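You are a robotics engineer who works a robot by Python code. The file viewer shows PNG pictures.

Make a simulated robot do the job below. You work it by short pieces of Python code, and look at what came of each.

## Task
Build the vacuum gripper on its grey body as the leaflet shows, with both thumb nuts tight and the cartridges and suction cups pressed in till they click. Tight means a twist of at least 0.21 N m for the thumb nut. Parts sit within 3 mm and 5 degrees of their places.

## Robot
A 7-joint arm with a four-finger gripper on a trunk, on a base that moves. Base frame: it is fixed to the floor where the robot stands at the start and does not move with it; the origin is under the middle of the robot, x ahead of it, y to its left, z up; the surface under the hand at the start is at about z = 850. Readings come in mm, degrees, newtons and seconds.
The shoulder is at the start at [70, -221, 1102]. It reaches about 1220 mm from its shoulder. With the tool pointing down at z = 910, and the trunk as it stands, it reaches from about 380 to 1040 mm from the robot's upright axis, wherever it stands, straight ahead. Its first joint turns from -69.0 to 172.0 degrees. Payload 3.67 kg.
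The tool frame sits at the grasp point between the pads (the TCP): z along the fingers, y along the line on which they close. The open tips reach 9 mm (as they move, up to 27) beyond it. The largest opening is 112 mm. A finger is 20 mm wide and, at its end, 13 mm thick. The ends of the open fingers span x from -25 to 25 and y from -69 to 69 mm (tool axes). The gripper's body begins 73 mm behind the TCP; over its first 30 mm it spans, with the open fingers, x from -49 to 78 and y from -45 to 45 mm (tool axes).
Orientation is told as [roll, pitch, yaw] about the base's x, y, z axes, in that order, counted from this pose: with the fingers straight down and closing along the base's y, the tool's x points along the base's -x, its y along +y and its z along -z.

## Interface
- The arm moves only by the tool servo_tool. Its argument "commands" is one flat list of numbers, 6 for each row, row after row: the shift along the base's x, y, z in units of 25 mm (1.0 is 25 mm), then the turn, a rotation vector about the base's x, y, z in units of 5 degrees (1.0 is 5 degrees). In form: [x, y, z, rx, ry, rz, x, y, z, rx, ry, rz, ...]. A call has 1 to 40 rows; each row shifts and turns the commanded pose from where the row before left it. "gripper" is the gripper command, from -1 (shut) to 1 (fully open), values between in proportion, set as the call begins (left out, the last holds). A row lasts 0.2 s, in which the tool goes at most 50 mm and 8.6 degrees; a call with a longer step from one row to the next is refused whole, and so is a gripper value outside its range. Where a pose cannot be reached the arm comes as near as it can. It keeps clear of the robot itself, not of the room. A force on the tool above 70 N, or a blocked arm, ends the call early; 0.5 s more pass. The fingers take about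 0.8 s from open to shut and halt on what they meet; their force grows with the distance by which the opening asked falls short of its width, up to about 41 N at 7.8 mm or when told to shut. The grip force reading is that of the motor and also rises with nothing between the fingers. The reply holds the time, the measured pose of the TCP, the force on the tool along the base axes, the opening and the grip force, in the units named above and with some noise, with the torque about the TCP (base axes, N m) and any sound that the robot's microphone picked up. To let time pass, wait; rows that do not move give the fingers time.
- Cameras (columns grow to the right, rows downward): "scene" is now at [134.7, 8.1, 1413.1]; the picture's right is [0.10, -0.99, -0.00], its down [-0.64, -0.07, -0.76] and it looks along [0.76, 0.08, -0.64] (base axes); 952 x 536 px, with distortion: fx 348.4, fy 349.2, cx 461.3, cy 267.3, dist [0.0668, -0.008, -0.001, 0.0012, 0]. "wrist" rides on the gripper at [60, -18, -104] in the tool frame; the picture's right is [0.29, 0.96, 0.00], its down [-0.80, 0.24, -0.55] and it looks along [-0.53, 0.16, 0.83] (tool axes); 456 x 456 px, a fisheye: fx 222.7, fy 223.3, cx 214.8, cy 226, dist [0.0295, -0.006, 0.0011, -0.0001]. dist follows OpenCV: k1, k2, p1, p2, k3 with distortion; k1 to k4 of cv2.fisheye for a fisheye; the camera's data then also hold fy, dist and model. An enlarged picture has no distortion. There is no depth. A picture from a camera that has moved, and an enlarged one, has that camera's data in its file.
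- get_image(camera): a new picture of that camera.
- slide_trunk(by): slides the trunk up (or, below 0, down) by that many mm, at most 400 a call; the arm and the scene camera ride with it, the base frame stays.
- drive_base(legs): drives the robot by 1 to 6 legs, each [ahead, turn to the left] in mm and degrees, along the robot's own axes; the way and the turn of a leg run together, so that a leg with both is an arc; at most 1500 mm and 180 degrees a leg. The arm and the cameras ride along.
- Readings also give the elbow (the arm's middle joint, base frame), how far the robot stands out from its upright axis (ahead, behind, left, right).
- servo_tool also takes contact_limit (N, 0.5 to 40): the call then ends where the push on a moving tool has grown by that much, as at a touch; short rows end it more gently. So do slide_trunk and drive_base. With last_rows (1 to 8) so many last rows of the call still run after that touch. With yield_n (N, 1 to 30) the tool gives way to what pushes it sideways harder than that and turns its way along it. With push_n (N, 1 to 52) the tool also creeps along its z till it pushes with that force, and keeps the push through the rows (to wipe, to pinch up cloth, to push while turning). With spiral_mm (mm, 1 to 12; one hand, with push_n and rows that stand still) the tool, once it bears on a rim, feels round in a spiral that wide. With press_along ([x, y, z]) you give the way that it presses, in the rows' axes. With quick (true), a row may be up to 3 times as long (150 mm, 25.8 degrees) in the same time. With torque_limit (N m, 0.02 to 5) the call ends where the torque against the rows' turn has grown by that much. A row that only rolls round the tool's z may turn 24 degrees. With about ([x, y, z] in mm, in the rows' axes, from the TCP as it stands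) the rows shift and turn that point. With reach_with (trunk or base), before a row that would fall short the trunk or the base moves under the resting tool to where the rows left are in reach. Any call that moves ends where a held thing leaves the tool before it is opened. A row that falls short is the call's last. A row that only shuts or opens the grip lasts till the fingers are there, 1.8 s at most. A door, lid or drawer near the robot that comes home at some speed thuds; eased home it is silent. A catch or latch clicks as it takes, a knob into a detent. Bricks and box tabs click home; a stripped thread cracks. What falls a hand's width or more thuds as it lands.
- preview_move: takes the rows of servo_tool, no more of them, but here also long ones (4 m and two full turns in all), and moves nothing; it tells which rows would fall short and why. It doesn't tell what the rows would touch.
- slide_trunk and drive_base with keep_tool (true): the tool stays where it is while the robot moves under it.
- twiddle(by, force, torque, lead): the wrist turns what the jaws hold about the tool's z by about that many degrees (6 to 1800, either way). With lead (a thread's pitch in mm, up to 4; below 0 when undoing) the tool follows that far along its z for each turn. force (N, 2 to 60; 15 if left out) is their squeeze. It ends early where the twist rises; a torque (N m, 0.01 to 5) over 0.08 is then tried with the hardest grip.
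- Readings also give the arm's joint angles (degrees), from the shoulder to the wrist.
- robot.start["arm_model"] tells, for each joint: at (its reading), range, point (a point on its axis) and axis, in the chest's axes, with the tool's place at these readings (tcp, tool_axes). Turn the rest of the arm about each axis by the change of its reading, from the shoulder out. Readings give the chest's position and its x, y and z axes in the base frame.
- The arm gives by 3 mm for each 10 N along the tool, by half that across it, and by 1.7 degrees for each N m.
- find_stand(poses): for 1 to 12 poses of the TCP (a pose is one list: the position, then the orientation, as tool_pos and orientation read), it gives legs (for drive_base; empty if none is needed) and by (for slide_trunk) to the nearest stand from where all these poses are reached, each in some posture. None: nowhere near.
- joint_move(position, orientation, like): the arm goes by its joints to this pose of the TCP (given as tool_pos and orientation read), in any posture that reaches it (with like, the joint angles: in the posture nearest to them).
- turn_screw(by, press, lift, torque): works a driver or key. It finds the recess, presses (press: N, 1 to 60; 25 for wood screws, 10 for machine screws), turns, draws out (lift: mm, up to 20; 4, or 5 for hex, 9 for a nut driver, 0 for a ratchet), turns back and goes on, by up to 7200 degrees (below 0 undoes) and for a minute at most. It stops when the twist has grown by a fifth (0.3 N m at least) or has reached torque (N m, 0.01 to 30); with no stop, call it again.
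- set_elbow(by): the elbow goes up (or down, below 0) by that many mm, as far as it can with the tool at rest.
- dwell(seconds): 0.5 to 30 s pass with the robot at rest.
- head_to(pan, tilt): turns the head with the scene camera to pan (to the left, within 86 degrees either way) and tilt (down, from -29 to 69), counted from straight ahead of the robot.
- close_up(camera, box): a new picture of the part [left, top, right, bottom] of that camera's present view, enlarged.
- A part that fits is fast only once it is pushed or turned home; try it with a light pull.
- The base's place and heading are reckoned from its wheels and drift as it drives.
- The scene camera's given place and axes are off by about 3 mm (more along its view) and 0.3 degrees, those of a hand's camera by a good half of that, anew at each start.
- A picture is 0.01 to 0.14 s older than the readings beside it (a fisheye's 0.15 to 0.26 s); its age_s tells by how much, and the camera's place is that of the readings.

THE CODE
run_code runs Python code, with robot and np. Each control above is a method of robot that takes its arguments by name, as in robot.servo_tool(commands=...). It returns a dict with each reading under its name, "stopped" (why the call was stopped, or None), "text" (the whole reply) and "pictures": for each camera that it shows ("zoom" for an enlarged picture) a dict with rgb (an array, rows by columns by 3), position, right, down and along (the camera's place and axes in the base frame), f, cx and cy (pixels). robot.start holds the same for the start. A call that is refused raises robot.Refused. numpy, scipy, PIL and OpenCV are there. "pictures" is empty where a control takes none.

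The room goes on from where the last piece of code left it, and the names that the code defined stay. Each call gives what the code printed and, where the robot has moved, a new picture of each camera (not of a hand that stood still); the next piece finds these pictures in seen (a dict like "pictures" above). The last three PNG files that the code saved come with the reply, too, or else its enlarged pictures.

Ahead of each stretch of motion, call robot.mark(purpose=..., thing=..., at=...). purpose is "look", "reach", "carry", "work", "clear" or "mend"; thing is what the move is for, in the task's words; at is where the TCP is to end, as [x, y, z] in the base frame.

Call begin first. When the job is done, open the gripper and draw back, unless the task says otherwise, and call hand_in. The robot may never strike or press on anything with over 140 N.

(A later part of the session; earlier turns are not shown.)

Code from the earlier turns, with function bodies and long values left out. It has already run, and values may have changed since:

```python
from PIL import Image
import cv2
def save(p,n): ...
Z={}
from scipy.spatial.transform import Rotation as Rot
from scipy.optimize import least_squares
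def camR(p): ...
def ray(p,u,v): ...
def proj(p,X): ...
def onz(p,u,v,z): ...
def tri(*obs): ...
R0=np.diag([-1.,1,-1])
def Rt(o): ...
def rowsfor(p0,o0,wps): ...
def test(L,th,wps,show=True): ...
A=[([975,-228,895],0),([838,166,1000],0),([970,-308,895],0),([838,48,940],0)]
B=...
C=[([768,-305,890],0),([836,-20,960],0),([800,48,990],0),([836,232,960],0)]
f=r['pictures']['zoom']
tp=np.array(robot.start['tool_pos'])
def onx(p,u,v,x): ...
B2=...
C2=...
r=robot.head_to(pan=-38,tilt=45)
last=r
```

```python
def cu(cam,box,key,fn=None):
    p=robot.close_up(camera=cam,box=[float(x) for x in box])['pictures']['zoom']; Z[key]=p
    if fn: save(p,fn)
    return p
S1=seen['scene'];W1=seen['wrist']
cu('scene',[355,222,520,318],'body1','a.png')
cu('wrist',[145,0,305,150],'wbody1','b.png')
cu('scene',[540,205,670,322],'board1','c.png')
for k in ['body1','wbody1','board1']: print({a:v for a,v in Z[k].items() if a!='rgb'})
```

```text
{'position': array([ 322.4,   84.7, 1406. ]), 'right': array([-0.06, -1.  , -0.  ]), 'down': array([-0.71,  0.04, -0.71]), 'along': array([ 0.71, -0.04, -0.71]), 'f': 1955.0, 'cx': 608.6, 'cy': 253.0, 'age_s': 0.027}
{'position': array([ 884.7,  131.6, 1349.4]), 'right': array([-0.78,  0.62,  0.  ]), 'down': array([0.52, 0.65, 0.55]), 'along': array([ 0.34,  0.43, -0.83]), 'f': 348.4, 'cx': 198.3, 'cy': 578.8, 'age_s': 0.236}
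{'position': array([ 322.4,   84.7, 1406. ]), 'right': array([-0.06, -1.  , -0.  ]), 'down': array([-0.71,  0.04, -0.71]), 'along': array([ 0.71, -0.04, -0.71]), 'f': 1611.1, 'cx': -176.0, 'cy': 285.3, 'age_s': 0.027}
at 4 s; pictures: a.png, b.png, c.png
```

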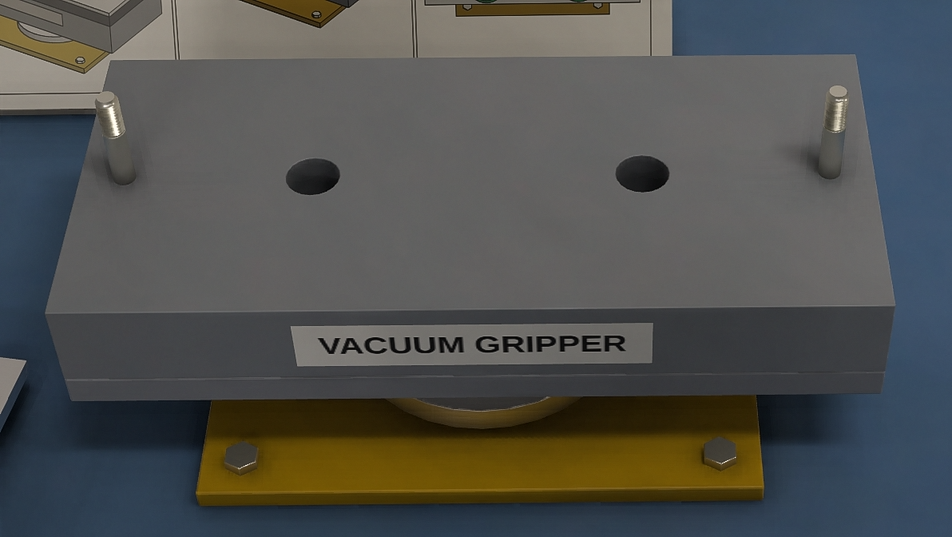

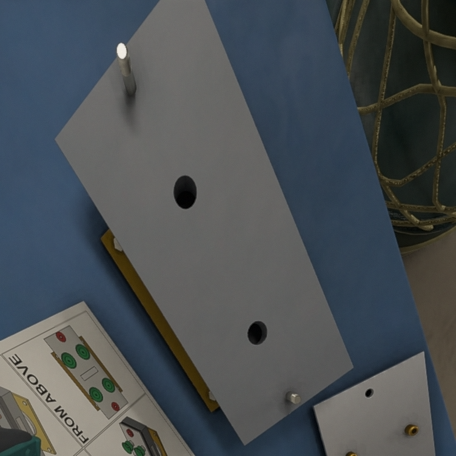

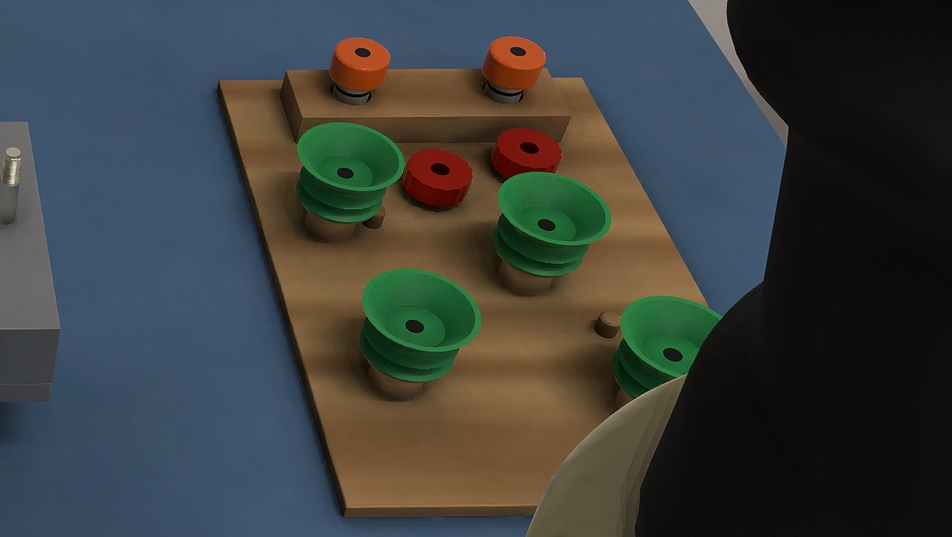

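```python
from scipy import ndimage as ndi
def blob(p,u,v,r,ch=None,frac=0.5):
    im=p['rgb'].astype(float); g=im.mean(2) if ch is None else im[...,ch]
    u0,v0=int(round(u)),int(round(v)); x0,y0=max(u0-r,0),max(v0-r,0)
    sub=ndi.gaussian_filter(g,0.6)[y0:v0+r+1,x0:u0+r+1]
    c=np.median(sub[v0-y0-1:v0-y0+2,u0-x0-1:u0-x0+2]); bg=np.median(np.r_[sub[0],sub[-1],sub[:,0],sub[:,-1]])
    up=cv2.resize(sub,None,fx=4,fy=4,interpolation=cv2.INTER_CUBIC)
    th=c+(bg-c)*frac; m=(up<th) if c<bg else (up>th)
    lab,_=ndi.label(m); m=ndi.binary_fill_holes(lab==lab[(v0-y0)*4+2,(u0-x0)*4+2])
    yy,xx=np.nonzero(m); return (float((xx.mean()+.5)/4-.5+x0),float((yy.mean()+.5)/4-.5+y0))
OBS=[] # (picture key, cam, stand, name, u, v, sigma px)
META={}
def add(key,cam,stand,d,sig=0.8):
    META[key]=(cam,stand)
    for n,q in d.items():
        OBS[:]=[o for o in OBS if not(o[0]==key and o[1]==n)]
        OBS.append((key,n,q[0],q[1],sig))
def B(key,d,r,ch=None,frac=.5):
    out={n:blob(Z[key],*q,r,ch,frac) for n,q in d.items()}
    for n in d:
        if np.hypot(out[n][0]-d[n][0],out[n][1]-d[n][1])>2: print('moved',key,n,d[n],out[n])
    return out
add('board0','s',0,B('board0',dict(cartL=(358.5,66.5),cartR=(524,79),cupFL=(316,172.5),cupM=(515.5,235.5),cupNL=(352,308.5),cupNR=(617.5,358.5)),12,1))
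add('board0','s',0,dict(nutL=(425,185.5),nutR=(525.5,175),bNL=(256,471),bNR=(756,519),bFL=(218,95),bFR=(608,124)),1.2)
add('wb0','w',0,B('wb0',dict(cartL=(208.5,411),cartR=(117,386.5),cupFL=(273,338),cupM=(186.5,268.5),cupNL=(317.5,227),cupNR=(185.5,157)),8,1),0.5)
add('wb0','w',0,dict(nutL=(196.5,328),nutR=(133.5,326.5),bNL=(401,137),bNR=(136,40),bFL=(258,422),bFR=(49,367)),1)
add('board1','s',1,B('board1',dict(cartL=(362.5,52),cartR=(517.5,51),cupFL=(345,173),cupM=(546.5,225),cupNL=(414.5,326),cupNR=(673,355)),12,1))
add('board1','s',1,dict(nutL=(439.5,169),nutR=(528.5,147.5),bNL=(344,507),bFL=(218,80),bFR=(581,78),studR=(13,152)),1.2)
add('body0','s',0,{**B('body0',dict(hL=(337,149.5),hR=(637.5,174.5)),32,frac=.75),**dict(cNL=(80,231),cNR=(848,297),cFR=(862,99),studL=(160,54),studR=(821,105))},1)
add('body1','s',1,{**B('body1',dict(hL=(313,176),hR=(642,173)),34,frac=.75),**dict(cNL=(46,313),cNR=(895,305),cFR=(855,55),cFL=(110,61),studL=(105,98),studR=(838.5,92))},1)
add('wbody1','w',1,{**B('wbody1',dict(hL=(257,333),hR=(185,192)),22,frac=.75),**dict(cNL=(353,367),cFR=(55,138),cFL=(245,445),studL=(294.5,397),studR=(122,50.5))},0.7)
CAL={'s':np.zeros(6),'w':np.zeros(6)}
def corr(p,cam,e=None):
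    e=CAL[cam] if e is None else e
    R=camR(p); U,_,Vt=np.linalg.svd(R); R=U@Vt
    R2=Rot.from_rotvec(e[3:],degrees=True).as_matrix()@R
    q=dict(p); q['position']=np.array(p['position'])+R.T@e[:3]; q['right'],q['down'],q['along']=R2; return q
PT={}
PRI=[]
def BA(verbose=True):
    names=sorted({o[1] for o in OBS}); names=[n for n in names if sum(o[1]==n for o in OBS)>=2]
    keys=sorted({o[0] for o in OBS})
    X0=[PT[n] if n in PT else tri(*[(Z[o[0]],o[2],o[3]) for o in OBS if o[1]==n])[0] for n in names]
    x0=np.r_[CAL['s'],CAL['w'],0,0,0,np.zeros(6*len(keys)),np.ravel(X0)]
    nk=15+6*len(keys)
    by={k:[o for o in OBS if o[0]==k and o[1] in names] for k in keys}
    def res(x,det=False):
        P=dict(zip(names,x[nk:].reshape(-1,3))); out=[x[0:6]/[2,2,3,.25,.25,.25],x[6:12]/[1.2,1.2,1.7,.15,.15,.15],x[12:15]/[6,6,.6],(x[15:nk].reshape(-1,6)/[.35,.35,.35,.04,.04,.04]).ravel()]
        for i,k in enumerate(keys):
            if not by[k]: continue
            cam,st=META[k]; p=corr(Z[k],cam,(x[0:6] if cam=='s' else x[6:12])+x[15+6*i:21+6*i])
            X=np.array([P[o[1]] for o in by[k]])
            if st==0: X=Rot.from_euler('z',x[14],degrees=True).apply(X-[200,60,0])+[200+x[12],60+x[13],0]
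            d=np.atleast_2d(proj(p,X))-np.array([o[2:4] for o in by[k]])
            if det:
                for o,dd in zip(by[k],d):
                    if np.linalg.norm(dd)>2.5*o[4]: print('  res',k,o[1],dd)
            out.append((d/np.array([[o[4]] for o in by[k]])).ravel())
        for fn in PRI: out.append(np.atleast_1d(fn(P)))
        return np.concatenate(out)
    s=least_squares(res,x0,loss='soft_l1',f_scale=2); x=s.x
    CAL['s'],CAL['w']=x[:6].copy(),x[6:12].copy(); PT.update(zip(names,x[nk:].reshape(-1,3)))
    sd=np.sqrt(np.diag(np.linalg.inv(s.jac.T@s.jac)))
    res(x,True); print('cal',CAL,'sd',sd[:12],'drift',x[12:15],'rms',np.sqrt(np.mean(s.fun**2)))
    if verbose:
        for n,d in zip(names,sd[nk:].reshape(-1,3)):
            if verbose is True or n in verbose: print(n,PT[n],d)
PRI.append(lambda P:np.array([P[n][2]-P['hL'][2] for n in ['hR','cNL','cNR','cFR','cFL']])/0.3)
PRI.append(lambda P:np.array([P[n][2]-P['bNL'][2] for n in ['bNR','bFL','bFR']]+[P['cartL'][2]-P['cartR'][2],P['studL'][2]-P['studR'][2]])/0.3)
BA()
```

```text
res wbody1 studL [2.11 1.5 ]
cal {'s': array([ 1.19,  0.4 ,  1.44,  0.15, -0.07, -0.16]), 'w': array([ 0.07,  0.23, -0.23, -0.09, -0.03,  0.02])} sd [1.63 1.54 1.55 0.11 0.12 0.11 1.16 1.14 1.53 0.12 0.14 0.12] drift [-1.9  -0.24  0.26] rms 0.38434078624958795
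bFL [1010.26 -173.42  857.73] [3.01 1.78 2.58]
bFR [1000.71 -372.99  857.72] [3.   2.19 2.59]
bNL [ 721.14 -159.43  857.71] [1.89 1.52 2.57]
bNR [ 711.42 -358.61  857.75] [1.95 1.89 2.57]
cFL [900.25 236.37 936.54] [1.8  1.57 2.2 ]
cFR [886.47 -42.79 936.55] [1.77 1.6  2.18]
cNL [771.46 242.1  936.47] [1.46 1.46 2.2 ]
cNR [757.78 -36.56 936.51] [1.51 1.51 2.2 ]
cartL [ 973.78 -232.1   901.69] [2.83 1.75 2.55]
cartR [ 969.89 -312.2   901.65] [2.83 1.92 2.56]
cupFL [ 892.59 -201.55  892.19] [2.41 1.63 2.46]
cupM [ 850.99 -284.77  891.87] [2.27 1.74 2.47]
cupNL [ 790.63 -202.5   892.32] [2.   1.56 2.36]
cupNR [ 767.52 -308.13  891.91] [1.97 1.72 2.4 ]
hL [832.05 157.69 936.52] [1.57 1.42 2.18]
hR [826.27  41.95 936.51] [1.57 1.44 2.18]
nutL [ 913.17 -260.09  873.55] [2.74 1.82 2.74]
nutR [ 926.59 -310.63  873.59] [2.87 1.97 2.81]
studL [835.42 223.16 973.33] [1.65 1.5  2.06]
studR [823.02 -24.07 973.39] [1.55 1.5  2.04]
at 4 s; pictures: none, as the robot has not moved
```

```python
def circ(c,r,z=None,n=72):
    t=np.linspace(0,2*np.pi,n); c=np.array(c,float)
    return np.c_[c[0]+r*np.cos(t),c[1]+r*np.sin(t),np.full(n,c[2] if z is None else z)]
def over(p,cam,curves,fn,sc=1,gain=1.0,crop=None):
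    q=corr(p,cam); im=np.clip(p['rgb'].astype(float)*gain,0,255).astype(np.uint8)
    if sc!=1: im=cv2.resize(im,None,fx=sc,fy=sc,interpolation=cv2.INTER_CUBIC)
    im=np.ascontiguousarray(im)
    for c in curves:
        u=(np.atleast_2d(proj(q,c))+.5)*sc-.5
        if len(u)==1: cv2.drawMarker(im,tuple(int(round(a)) for a in u[0]),(255,255,0),cv2.MARKER_CROSS,8,1)
        else: cv2.polylines(im,[np.round(u*16).astype(np.int32)],False,(0,255,255),1,cv2.LINE_AA,4)
    if crop: im=im[int(crop[1]*sc):int(crop[3]*sc),int(crop[0]*sc):int(crop[2]*sc)]
    Image.fromarray(im).save(fn)
p=cu('scene',[560,208,630,268],'board1b','b.png')
c=PT['cartL'];n=PT['nutL'];u=PT['cupFL']
over(p,'s',[circ(c,14),circ(c,14,c[2]-14),circ(PT['cartR'],9.5,876),circ(n,15),circ(n,15,n[2]-12),circ(PT['cupM'],25,903),circ(PT['cupM'],12,858)],'a.png',1.5,1.5)
cu('scene',[572,258,612,296],'cup1','c.png')
```

```text
at 4 s; pictures: b.png, a.png, c.png
```

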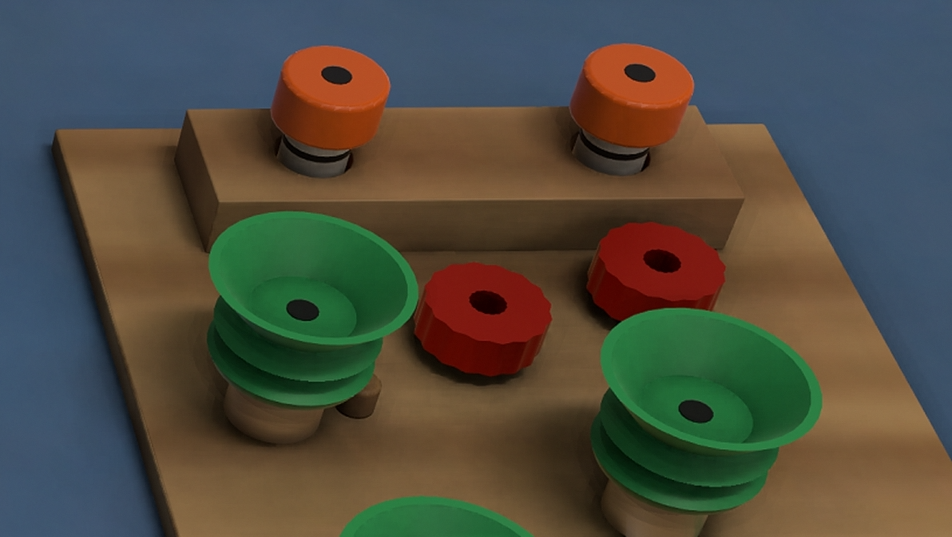

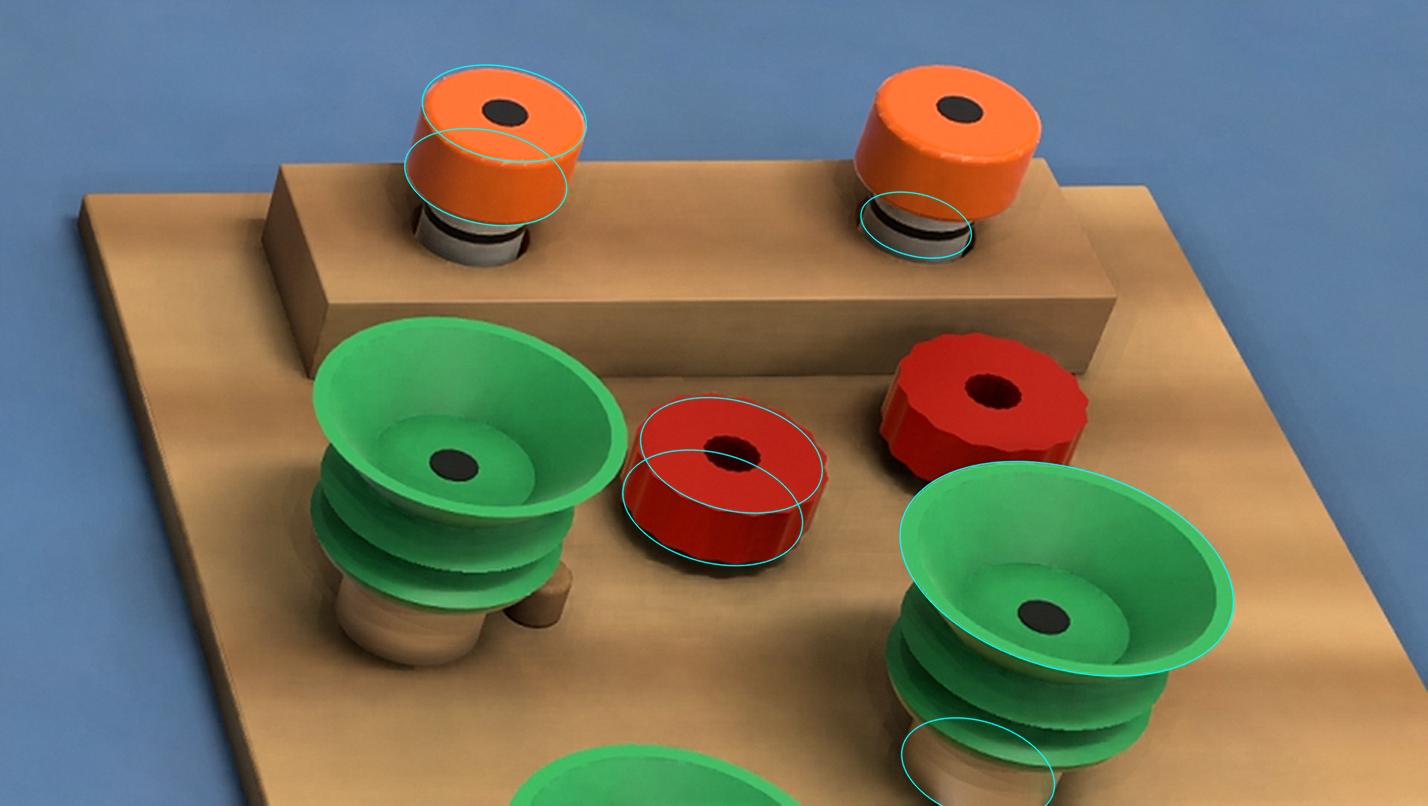

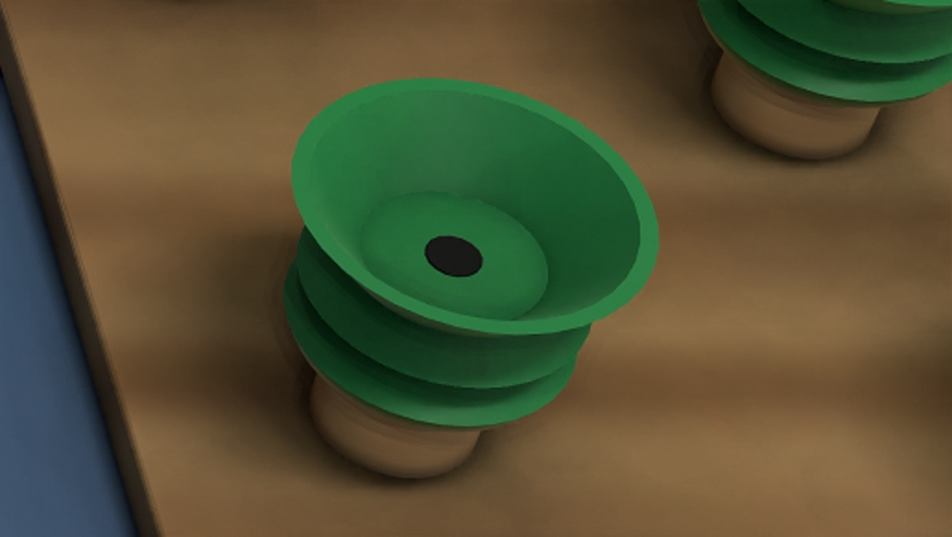

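```python
from scipy.interpolate import CubicSpline
def G(w): return float(np.clip(w/56-1,-1,1))
def brief(r):
    t=[l for l in r['text'].split('\n') if not l.startswith(('trunk travel','robot x','stands out','chest ','head pan'))]
    print(' | '.join(t))
def path(wps,o1,p0=None,o0=None,step=40,rstep=7.5,rad=45,rspan=(0,1)):
    p0=np.array(last['tool_pos'] if p0 is None else p0,float); o0=last['orientation'] if o0 is None else o0
    W=[p0]+[np.array(w,float) for w in wps]
    pts=[W[0]]
    for i in range(1,len(W)-1):   # rounded corners
        a,b,c=W[i-1:i+2]; la,lc=np.linalg.norm(b-a),np.linalg.norm(c-b)
        A_=b+(a-b)*min(rad/la,.5); C_=b+(c-b)*min(rad/lc,.5)
        for t in np.linspace(0,1,12): pts.append((1-t)**2*A_+2*t*(1-t)*b+t*t*C_)
    pts.append(W[-1]); pts=np.array(pts); s=np.r_[0,np.cumsum(np.linalg.norm(np.diff(pts,axis=0),axis=1)+1e-9)]
    rv=Rot.from_matrix(Rt(o1)@Rt(o0).T).as_rotvec(degrees=True); ang=np.linalg.norm(rv)
    for n in range(1,200):
        v=np.minimum(np.minimum(np.arange(1,n+1),np.arange(n,0,-1))/3,1); u=np.r_[0,np.cumsum(v)]/v.sum()
        w=np.clip((u-rspan[0])/(rspan[1]-rspan[0]),0,1)
        if np.diff(u).max()*s[-1]<=step and np.diff(w).max()*ang<=rstep: break
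    P=np.c_[[np.interp(u*s[-1],s,pts[:,k]) for k in range(3)]].T
    return np.c_[np.diff(P,axis=0)/25,np.outer(np.diff(w),rv)/5]
def servo(rows,**kw):
    global last
    last=robot.servo_tool(commands=[float(x) for x in np.ravel(rows)],**kw); brief(last); return last
def go(wps,o,w=None,hold=0,step=40,rstep=7.5,rad=45,rspan=(0,1),**kw):
    rows=np.r_[path(wps,o,step=step,rstep=rstep,rad=rad,rspan=rspan),np.zeros((hold,6))]
    pv=robot.preview_move(commands=[float(x) for x in rows.ravel()])['text']
    if 'every row is in reach' not in pv: raise RuntimeError(pv)
    if w is not None: kw['gripper']=G(w)
    return servo(rows,**kw)
c=PT['cartL']
robot.mark(purpose='reach',thing='cartridge',at=[c[0],c[1],917])
go([[c[0]-5,c[1]+25,1060],[c[0],c[1],965]],[0,0,0],w=56)
cu('wrist',[120,120,320,320],'wc1','a.png')
```

```text
clock: 8.3 | tool_pos: [972.8, -230.3, 964.4] | orientation: [0.4, 0.2, -0.1] | force: [0.3, 0.0, 0.0] | wrist_torque: [0.01, 0.0, -0.01] | grip_width: 55.5 | gripper_force: 0.1 | joint angles: [155.0, 16.6, -48.6, 112.9, 13.6, -39.5, -26.0] | elbow: [672.6, -93.2, 1537.7] | joints allow a turn about the tool's z of: [240.0, -180.0]
at 8 s; pictures: scene, wrist, a.png
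```

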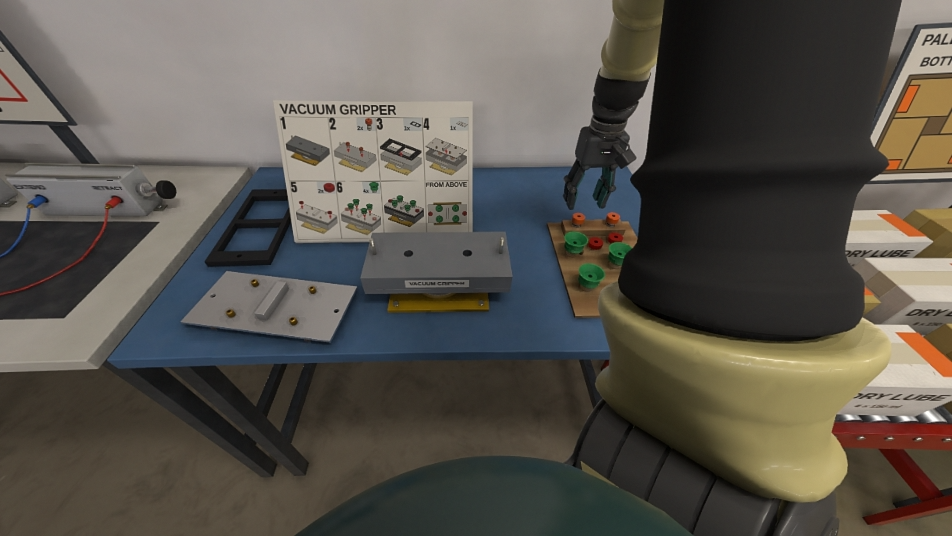

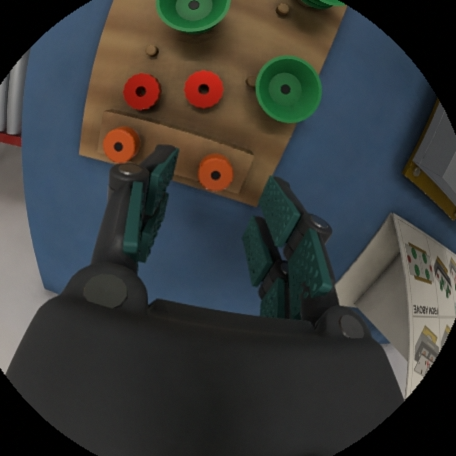

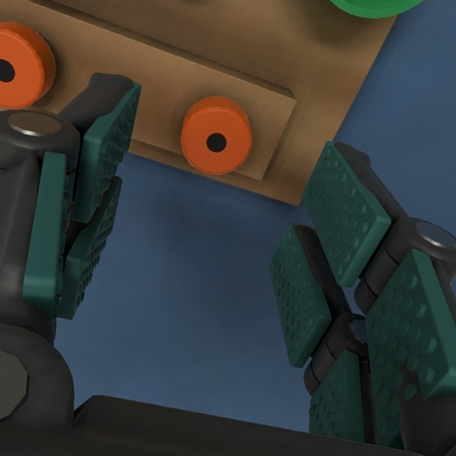

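```python
def still(n=6):
    # readings without motion come with pictures
    return last
p=cu('wrist',[90,40,330,220],'wc1b','b.png')
def tool2base(X,r=None):
    r=r or last; return np.array(r['tool_pos'])+np.atleast_2d(X)@Rt(r['orientation']).T
def ext(w): return 9+np.sqrt(3025-(w/2-14.7)**2)-36.3
def padcurves(w,r=None):
    e=ext(w); out=[]
    for sy in (-1,1):
        for a,b in ((5,25),(-5,-25)):
            out.append(tool2base([[a,sy*w/2,e-45],[a,sy*w/2,e],[b,sy*w/2,e],[b,sy*w/2,e-45]],r))
    return out
over(Z['wc1'],'w',padcurves(55.5)+[circ(PT['cartL'],14),PT['cartL']],'a.png',2,1.5)
for n in ['cartL','cartR','nutL','nutR','cupFL','bFL','bFR']: print(n,proj(corr(p,'w'),PT[n]))
cu('scene',[555,130,645,230],'sg1'); over(Z['sg1'],'s',padcurves(55.5),'c.png',1.5,1.8)
print(robot.get_image(camera='wrist').keys())
```

```text
cartL [237.08 344.36]
cartR [ 99.66 298.06]
nutL [219.75 212.56]
nutR [125.29 208.91]
cupFL [341.64 204.79]
bFL [292.47 384.98]
bFR [ 33.33 301.99]
dict_keys(['stopped', 'text', 'taken', 'pictures'])
at 8 s; pictures: b.png, a.png, c.png
```

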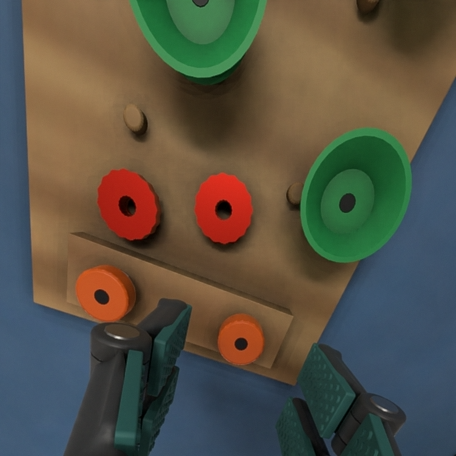

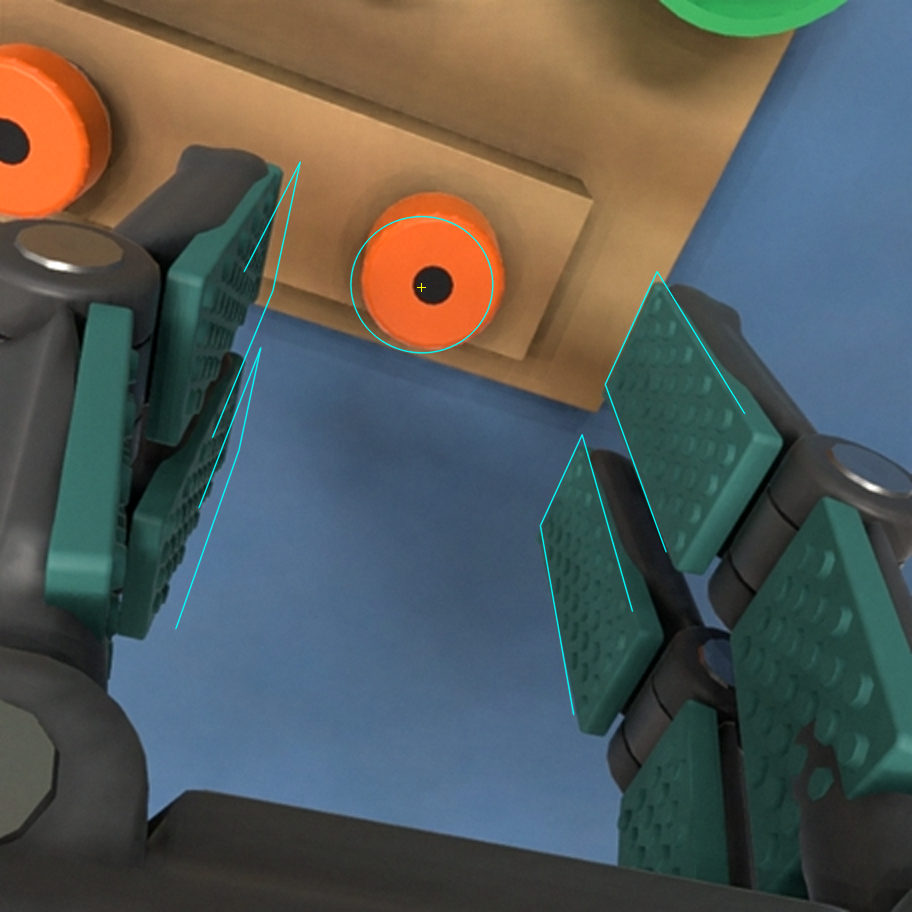

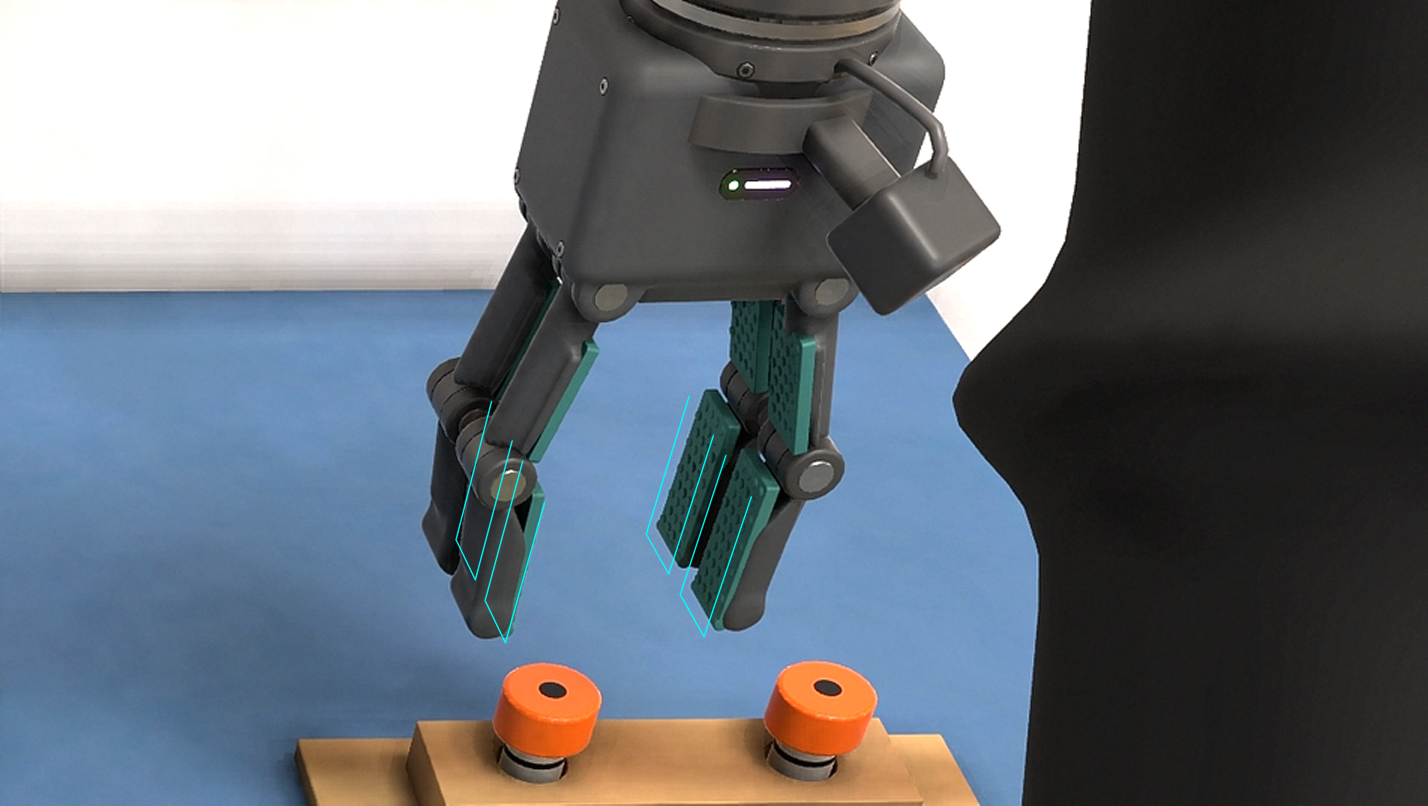

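```python
def show(p,fn,sc=2,gain=1.6):
    im=np.clip(p['rgb'].astype(float)*gain,0,255).astype(np.uint8)
    Image.fromarray(cv2.resize(im,None,fx=sc,fy=sc,interpolation=cv2.INTER_CUBIC)).save(fn)
show(cu('wrist',[70,130,230,330],'fL'),'a.png'); show(cu('wrist',[230,165,380,350],'fR'),'b.png')
show(cu('scene',[560,158,630,226],'sg2'),'c.png',1,2.0)
```

```text
at 8 s; pictures: a.png, b.png, c.png
```

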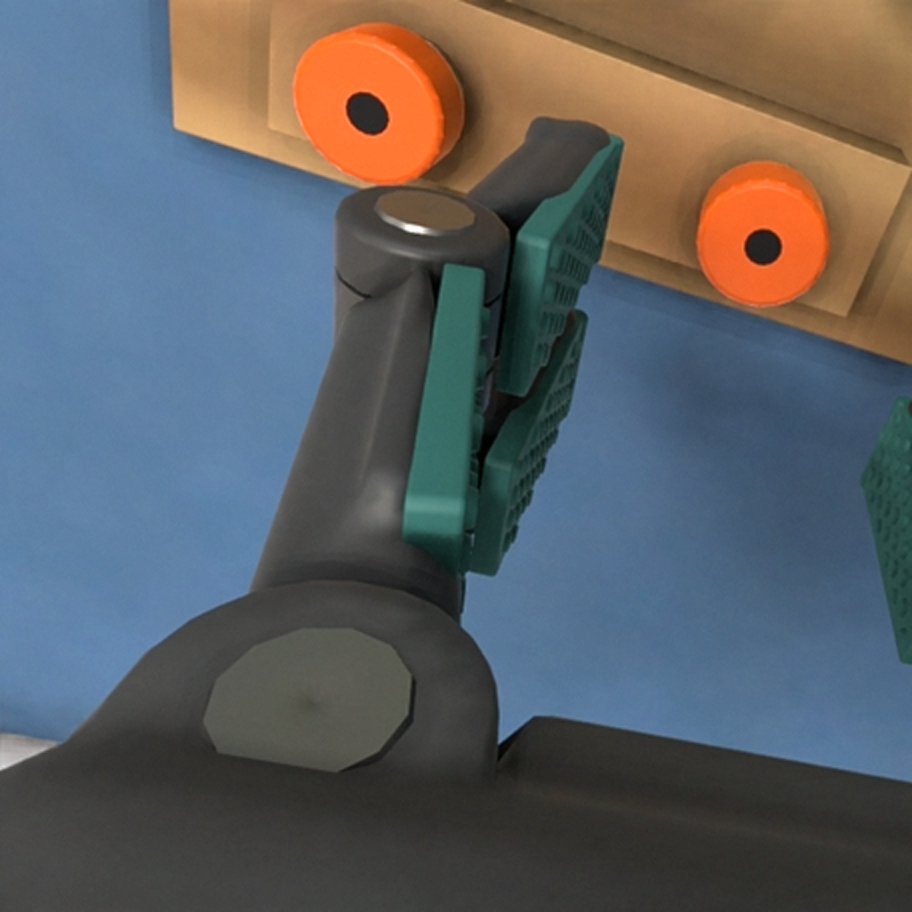

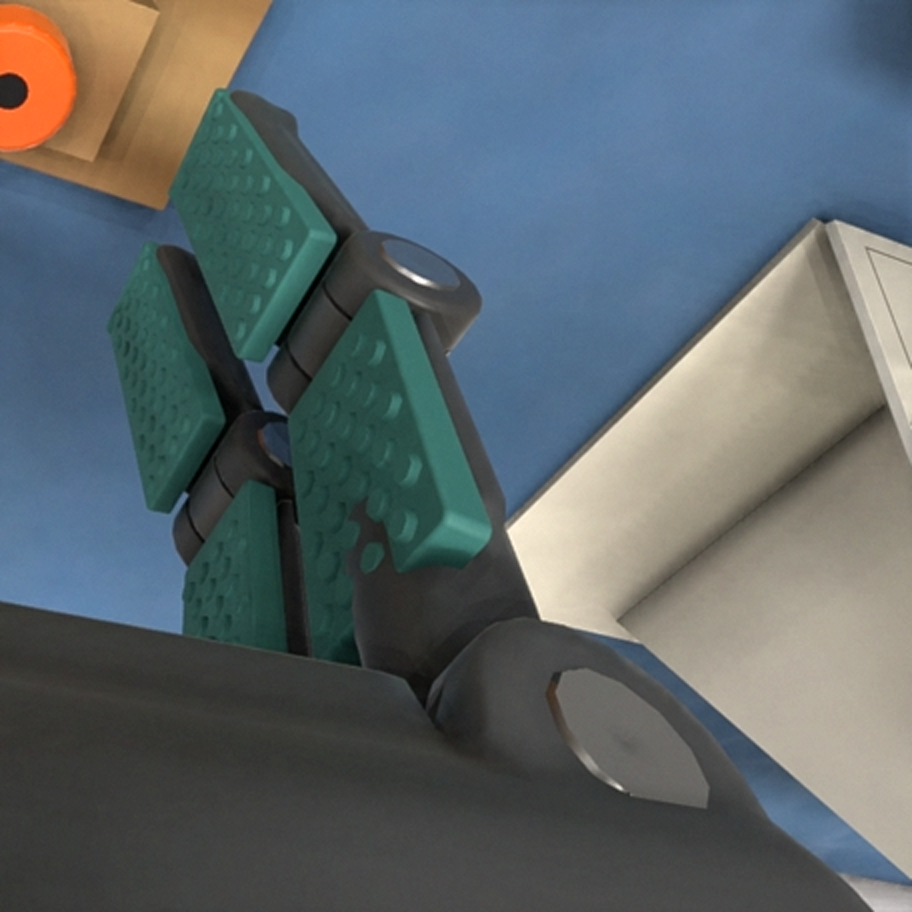

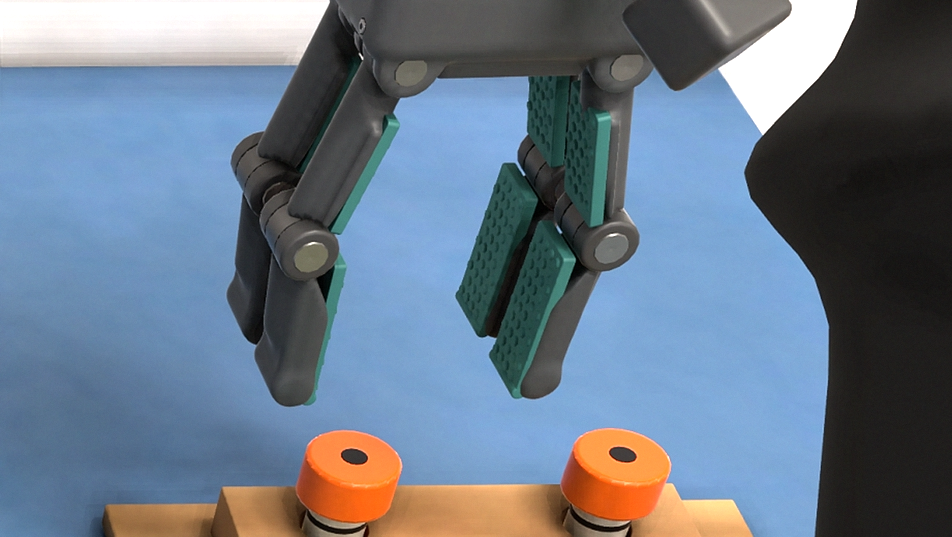

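```python
TP={}
def add(key,cam,stand,d,sig=0.8,sc=1):
    META[key]=(cam,stand); TP.setdefault(key,(np.array(last['tool_pos']),Rt(last['orientation'])))
    for n,q in d.items():
        OBS[:]=[o for o in OBS if not(o[0]==key and o[1]==n)]
        OBS.append((key,n,(q[0]+.5)/sc-.5,(q[1]+.5)/sc-.5,sig))
def BA(verbose=True):
    names=sorted({o[1] for o in OBS}); names=[n for n in names if sum(o[1]==n for o in OBS)>=2 or (n[0]=='@')]
    keys=sorted({o[0] for o in OBS})
    X0=[PT[n] if n in PT else tri(*[(Z[o[0]],o[2],o[3]) for o in OBS if o[1]==n])[0] for n in names]
    x0=np.r_[CAL['s'],CAL['w'],0,0,0,np.zeros(6*len(keys)),np.ravel(X0)]
    nk=15+6*len(keys)
    by={k:[o for o in OBS if o[0]==k and o[1] in names] for k in keys}
    def res(x,det=False):
        P=dict(zip(names,x[nk:].reshape(-1,3))); out=[x[0:6]/[2,2,3,.25,.25,.25],x[6:12]/[1.2,1.2,1.7,.15,.15,.15],x[12:15]/[6,6,.6],(x[15:nk].reshape(-1,6)/[.3,.3,.3,.05,.05,.05]).ravel()]
        for i,k in enumerate(keys):
            if not by[k]: continue
            cam,st=META[k]; p=corr(Z[k],cam,(x[0:6] if cam=='s' else x[6:12])+x[15+6*i:21+6*i])
            X=np.array([P[o[1]] if o[1][0]!='@' else TP[k][0]+TP[k][1]@P[o[1]] for o in by[k]])
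            if st==0: X=Rot.from_euler('z',x[14],degrees=True).apply(X-[200,60,0])+[200+x[12],60+x[13],0]
            d=np.atleast_2d(proj(p,X))-np.array([o[2:4] for o in by[k]])
            if det:
                for o,dd in zip(by[k],d):
                    if np.linalg.norm(dd)>2.5*o[4]: print('  res',k,o[1],dd)
            out.append((d/np.array([[o[4]] for o in by[k]])).ravel())
        for fn in PRI: out.append(np.atleast_1d(fn(P)))
        return np.concatenate(out)
    s=least_squares(res,x0,loss='soft_l1',f_scale=2,max_nfev=25); x=s.x
    CAL['s'],CAL['w']=x[:6].copy(),x[6:12].copy(); PT.update(zip(names,x[nk:].reshape(-1,3)))
    sd=np.sqrt(np.diag(np.linalg.pinv(s.jac.T@s.jac)))
    res(x,True); print('cal',CAL,'sd',sd[:12],'drift',x[12:15],'rms',np.sqrt(np.mean(s.fun**2)))
    if verbose:
        for n,d in zip(names,sd[nk:].reshape(-1,3)):
            if verbose is True or n in verbose: print(n,PT[n],d)
# '+' = tool +y side
init={'piv':(25,27.5,-80),'kn':(25,41,-26),'t1':(24,28,26),'t2':(6,28,26),'t3':(-6,28,26),'t4':(-24,28,26)}
for k,v in init.items():
    PT['@'+k+'+']=np.array(v,float); PT['@'+k+'-']=np.array(v,float)*[1,-1,1]
for k in ['t2+','t3+','t4+']: pass
add('fL','w',1,{'@piv-':(311,703),'@kn-':(426,208),'@t1-':(622,139),'@t3-':(586,314)},1.2,2)
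add('fR','w',1,{'@piv+':(626,742),'@kn+':(424,261),'@t1+':(219,90),'@t2+':(169,194),'@t3+':(145,244),'@t4+':(108,328)},1.2,2)
add('sg2','s',1,{'@piv+':(411,72),'@piv-':(627,68),'@kn+':(311,257),'@kn-':(611,248),'@t1+':(314,405),'@t1-':(516,397),'@t2-':(489,355),'@t3-':(479,336),'@t4-':(456,295)},1.2)
add('sg2','s',1,B('sg2',dict(cartL=(354,456),cartR=(622,454.5)),18,0))
add('fL','w',1,B('fL',dict(cartL=(381,123),cartR=(183,56)),15,0),0.6)
add('wc1b','w',1,{**B('wc1b',dict(cartL=(241,344),cartR=(102,297),nutL=(224,209),nutR=(127,206)),13,0),**B('wc1b',dict(cupFL=(347,203)),13,1),**dict(bFL=(295,385),bFR=(34,302))},0.7)
def sym(P):
    o=[(P['@'+k+'+']-P['@'+k+'-']*[1,-1,1])/0.15 for k in init]
    o+=[(P['@t1+']-P['@t4+']*[-1,1,1])/0.4,(P['@t2+']-P['@t3+']*[-1,1,1])/0.4,(P['@t1+']-P['@t2+'])[1:]/0.3]
    return np.concatenate(o)
PRI.append(sym)
BA()
```

```text
res wbody1 studL [2.25 1.76]
cal {'s': array([ 0.37, -0.6 ,  1.73,  0.18, -0.05, -0.09]), 'w': array([ 1.21, -0.14, -0.1 , -0.06, -0.18,  0.05])} sd [1.3  1.42 1.47 0.1  0.09 0.09 0.3  0.78 1.16 0.09 0.09 0.1 ] drift [-2.44 -0.37  0.21] rms 0.42581428779980957
@kn+ [ 26.84  40.94 -26.37] [0.39 0.22 1.39]
@kn- [ 26.81 -40.89 -26.38] [0.39 0.22 1.4 ]
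@piv+ [ 26.24  27.9  -80.19] [0.43 0.22 1.36]
@piv- [ 26.25 -27.9  -80.19] [0.45 0.21 1.36]
@t1+ [25.13 28.54 22.51] [0.31 0.2  1.42]
@t1- [ 25.13 -28.59  22.48] [0.32 0.22 1.42]
@t2+ [ 5.03 28.44 22.51] [0.32 0.25 1.42]
@t2- [  5.   -28.41  22.49] [0.34 0.27 1.43]
@t3+ [-5.03 28.46 22.55] [0.32 0.28 1.44]
@t3- [ -5.01 -28.5   22.56] [0.34 0.28 1.44]
@t4+ [-25.1   28.52  22.41] [0.37 0.32 1.45]
@t4- [-25.13 -28.51  22.38] [0.39 0.33 1.45]
bFL [1007.74 -170.75  860.59] [0.78 0.45 1.51]
bFR [ 998.81 -369.17  860.55] [0.8  0.65 1.52]
bNL [ 720.2  -157.31  860.56] [0.71 0.63 1.5 ]
bNR [ 710.95 -355.64  860.6 ] [0.82 0.78 1.52]
cFL [898.54 237.16 938.18] [0.99 0.82 1.69]
cFR [885.4  -40.94 938.17] [0.99 0.61 1.67]
cNL [770.24 242.76 938.11] [0.81 0.78 1.68]
cNR [757.18 -34.99 938.15] [0.91 0.7  1.69]
cartL [ 970.95 -229.05  904.9 ] [0.43 0.24 1.45]
cartR [ 967.19 -308.57  904.89] [0.45 0.32 1.46]
cupFL [ 890.77 -198.91  894.94] [0.48 0.33 1.43]
cupM [ 849.44 -281.78  894.75] [0.71 0.45 1.51]
cupNL [ 789.44 -200.08  894.97] [0.65 0.47 1.48]
cupNR [ 766.58 -305.24  894.68] [0.68 0.55 1.48]
hL [830.76 158.71 938.15] [0.82 0.64 1.67]
hR [825.26  43.38 938.15] [0.83 0.58 1.67]
nutL [ 910.75 -257.    876.88] [0.53 0.4  1.52]
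nutR [ 924.2  -307.24  876.95] [0.56 0.46 1.55]
studL [834.05 224.   974.82] [1.   0.78 1.6 ]
studR [822.25 -22.43 974.86] [0.81 0.57 1.58]
at 8 s; pictures: none, as the robot has not moved
```

```python
c=PT['cartL']
go([[c[0],c[1],919]],[0,0,0],step=16,hold=1)
p=cu('wrist',[130,130,330,330],'wc2'); show(p,'a.png')
print(onz(corr(p,'w'),*blob(p,*proj(corr(p,'w'),c),25,0),c[2]))
show(cu('scene',[555,175,625,240],'sg3'),'b.png',1,1.8)
```

```text
clock: 9.6 | tool_pos: [971.8, -230.5, 919.8] | orientation: [-0.4, -0.2, -0.1] | force: [0.2, -0.4, 0.4] | wrist_torque: [-0.02, -0.02, 0.0] | grip_width: 55.5 | gripper_force: 0.1 | joint angles: [152.0, 18.9, -47.1, 114.0, 15.0, -34.3, -27.1] | elbow: [697.7, -98.9, 1517.3] | joints allow a turn about the tool's z of: [240.0, -180.0]
[ 971.08 -230.32  904.9 ]
at 10 s; pictures: scene, wrist, a.png, b.png
```

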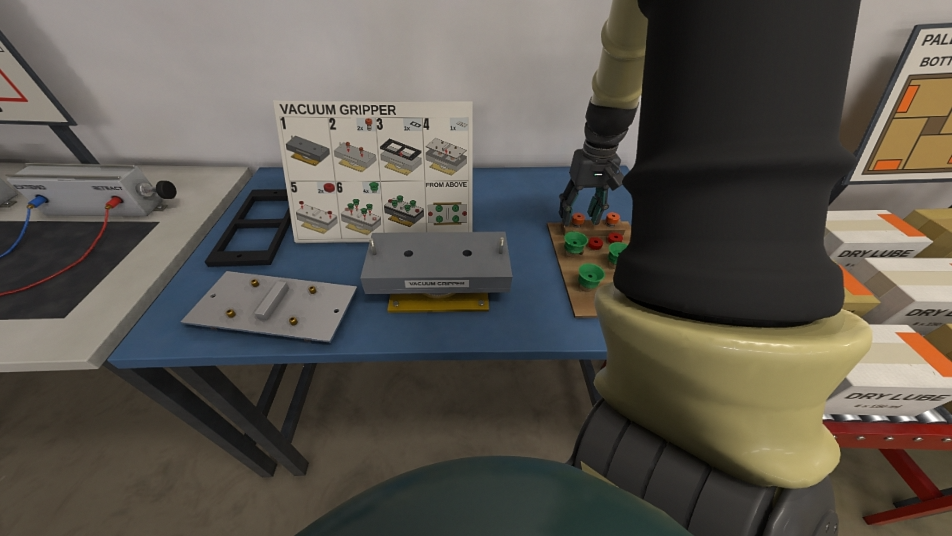

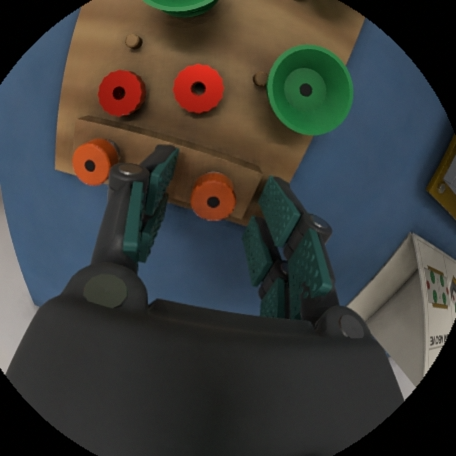

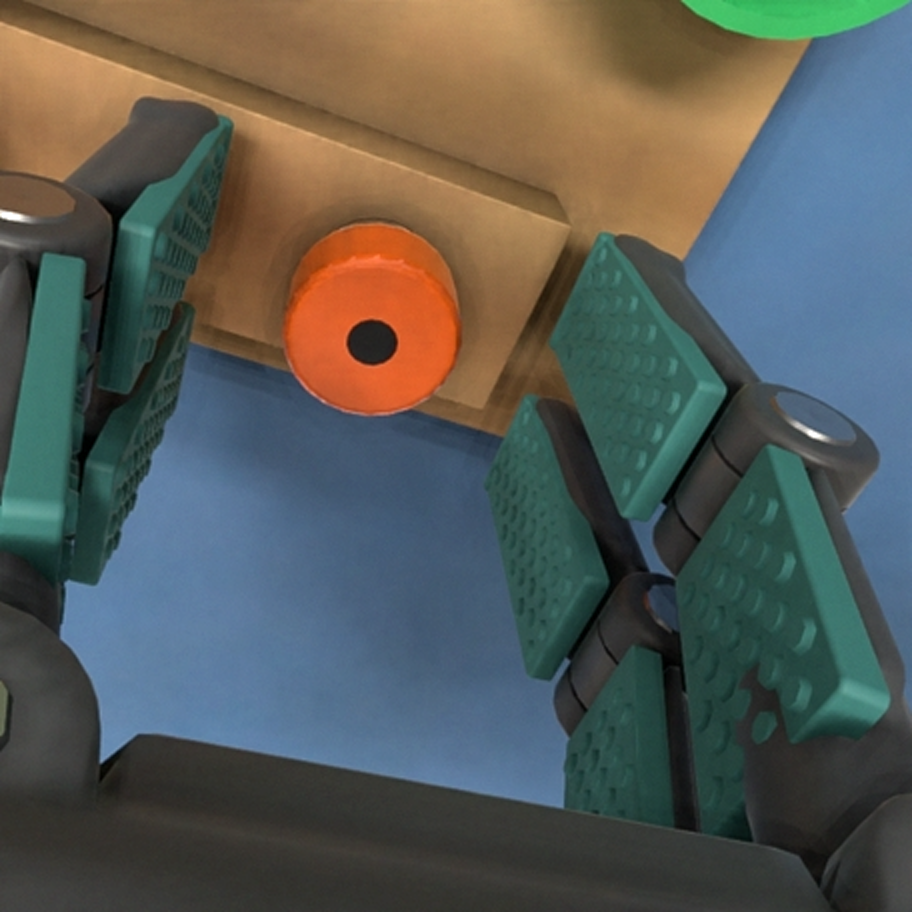

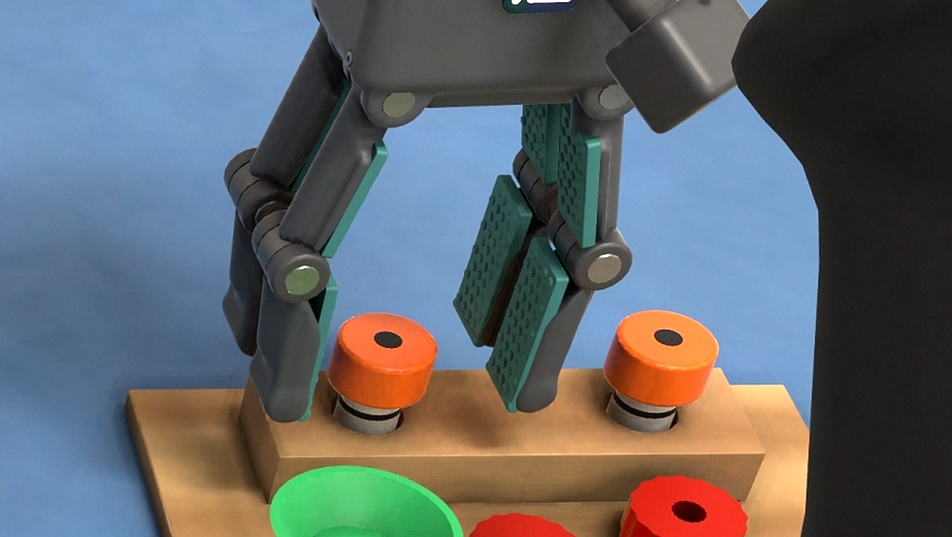

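```python
def orth(R):
    U,_,Vt=np.linalg.svd(R); return U@Vt
W0=robot.start['pictures']['wrist']
def mount(p,r):
    R=Rt(r['orientation']); return R.T@(np.array(p['position'])-r['tool_pos']), orth(camR(p))@R
print(mount(W0,robot.start)); print(mount(W1,dict(tool_pos=[923.4,180.3,1245.3],orientation=[0,0,34.7]))); print(mount(seen['wrist'],last))
print(last['pictures'].keys())
for k in ['wc1','wc1b','fL','fR','wc2']: print(k,Z[k]['position'],np.round(Z[k]['along'],4).tolist(),np.round(Z[k]['right'],4).tolist(),Z[k]['age_s'])
for i in range(4):
    p=robot.get_image(camera='wrist')['pictures']['wrist']; print(p['position'],np.round(p['along'],4).tolist(),p['age_s'])
```

```text
(array([  59.32,  -17.7 , -104.2 ]), array([[ 0.29,  0.96, -0.  ],
       [-0.8 ,  0.24, -0.55],
       [-0.53,  0.16,  0.83]]))
(array([  59.54,  -18.01, -104.1 ]), array([[ 0.29,  0.96, -0.  ],
       [-0.8 ,  0.24, -0.55],
       [-0.53,  0.16,  0.83]]))
(array([  59.21,  -18.32, -103.18]), array([[ 0.29,  0.96, -0.  ],
       [-0.8 ,  0.24, -0.55],
       [-0.53,  0.16,  0.83]]))
dict_keys([])
wc1 [ 913.5 -249.7 1068.1] [0.528, 0.1629, -0.8335] [-0.2868, 0.958, 0.0057] 0.223
wc1b [ 913.5 -249.7 1068.1] [0.528, 0.1629, -0.8335] [-0.2868, 0.958, 0.0057] 0.223
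fL [ 913.5 -249.7 1068.1] [0.528, 0.1629, -0.8335] [-0.2868, 0.958, 0.0057] 0.223
fR [ 913.5 -249.7 1068.1] [0.528, 0.1629, -0.8335] [-0.2868, 0.958, 0.0057] 0.223
wc2 [ 912.2 -248.  1022.9] [0.5337, 0.1549, -0.8314] [-0.2866, 0.9581, -0.0055] 0.234
[ 912.2 -248.  1022.9] [0.5337, 0.1549, -0.8314] 0.234
[ 912.2 -248.  1022.9] [0.5337, 0.1549, -0.8314] 0.234
[ 912.2 -248.  1022.9] [0.5337, 0.1549, -0.8314] 0.234
[ 912.2 -248.  1022.9] [0.5337, 0.1549, -0.8314] 0.234
at 10 s; pictures: none, as the robot has not moved
```

```python
MP=np.array([59.4,-17.9,-104.1]); MR=orth(mount(W0,robot.start)[1]+mount(W1,dict(tool_pos=[923.4,180.3,1245.3],orientation=[0,0,34.7]))[1])
def toolpose(p):
    R=orth(camR(p)).T@MR; return np.array(p['position'])-R@MP,R
def eul(R): return Rot.from_matrix(R@R0.T).as_euler('xyz',degrees=True)
for k in ['wc1','wc2']: t,R=toolpose(Z[k]); print(k,t,eul(R))
for k in ['fL','fR','sg2']: TP[k]=toolpose(Z['wc1'])
t,R=toolpose(Z['wc2'])
for n,q in {'@piv+':(399,103),'@kn+':(303,280),'@kn-':(604,267),'@t1+':(309,419),'@t1-':(513,411),'@t2-':(486,368),'@t4-':(453,305)}.items():
    print(n,np.array(q)-proj(corr(Z['sg3'],'s'),t+R@PT[n]))
for n in ['cartL','cartR']:
    q=proj(corr(Z['sg3'],'s'),PT[n]); print(n,np.array(blob(Z['sg3'],*q,18,0))-q)
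p=cu('wrist',[70,40,340,240],'wc2b')
for n in ['cartL','cartR','nutL','nutR','cupFL']:
    q=proj(corr(p,'w'),PT[n]); b_=blob(p,*q,13,1 if 'cup' in n else 0); print(n,np.array(b_)-q,onz(corr(p,'w'),*b_,PT[n][2])-PT[n])
print(Z['sg3']['f'],Z['sg3']['position'],Z['sg2']['position'])
```

```text
wc1 [ 972.67 -231.43  963.94] [ 0.22  0.13 -0.04]
wc2 [ 972.08 -230.74  918.97] [-0.32 -0.26 -0.05]
@piv+ [-1.5  -1.47]
@kn+ [-2.52 -1.62]
@kn- [-3.36 -2.22]
@t1+ [-1.68 -0.51]
@t1- [0.78 0.14]
@t2- [-2.79  1.43]
@t4- [-3.55  2.4 ]
cartL [0.53 0.42]
cartR [0.6  0.45]
cartL [-2.32 -0.64] [-0.01 -1.31  0.  ]
cartR [-1.37 -0.25] [ 0.06 -0.62  0.  ]
nutL [-2.49  0.58] [ 0.58 -1.11  0.  ]
nutR [-1.71  0.58] [ 0.48 -0.79  0.  ]
cupFL [-4.02  0.81] [ 0.73 -1.47  0.  ]
2905.4 [ 322.5   84.3 1405.8] [ 322.6   84.5 1405.6]
at 10 s; pictures: 083_zoom.png
```

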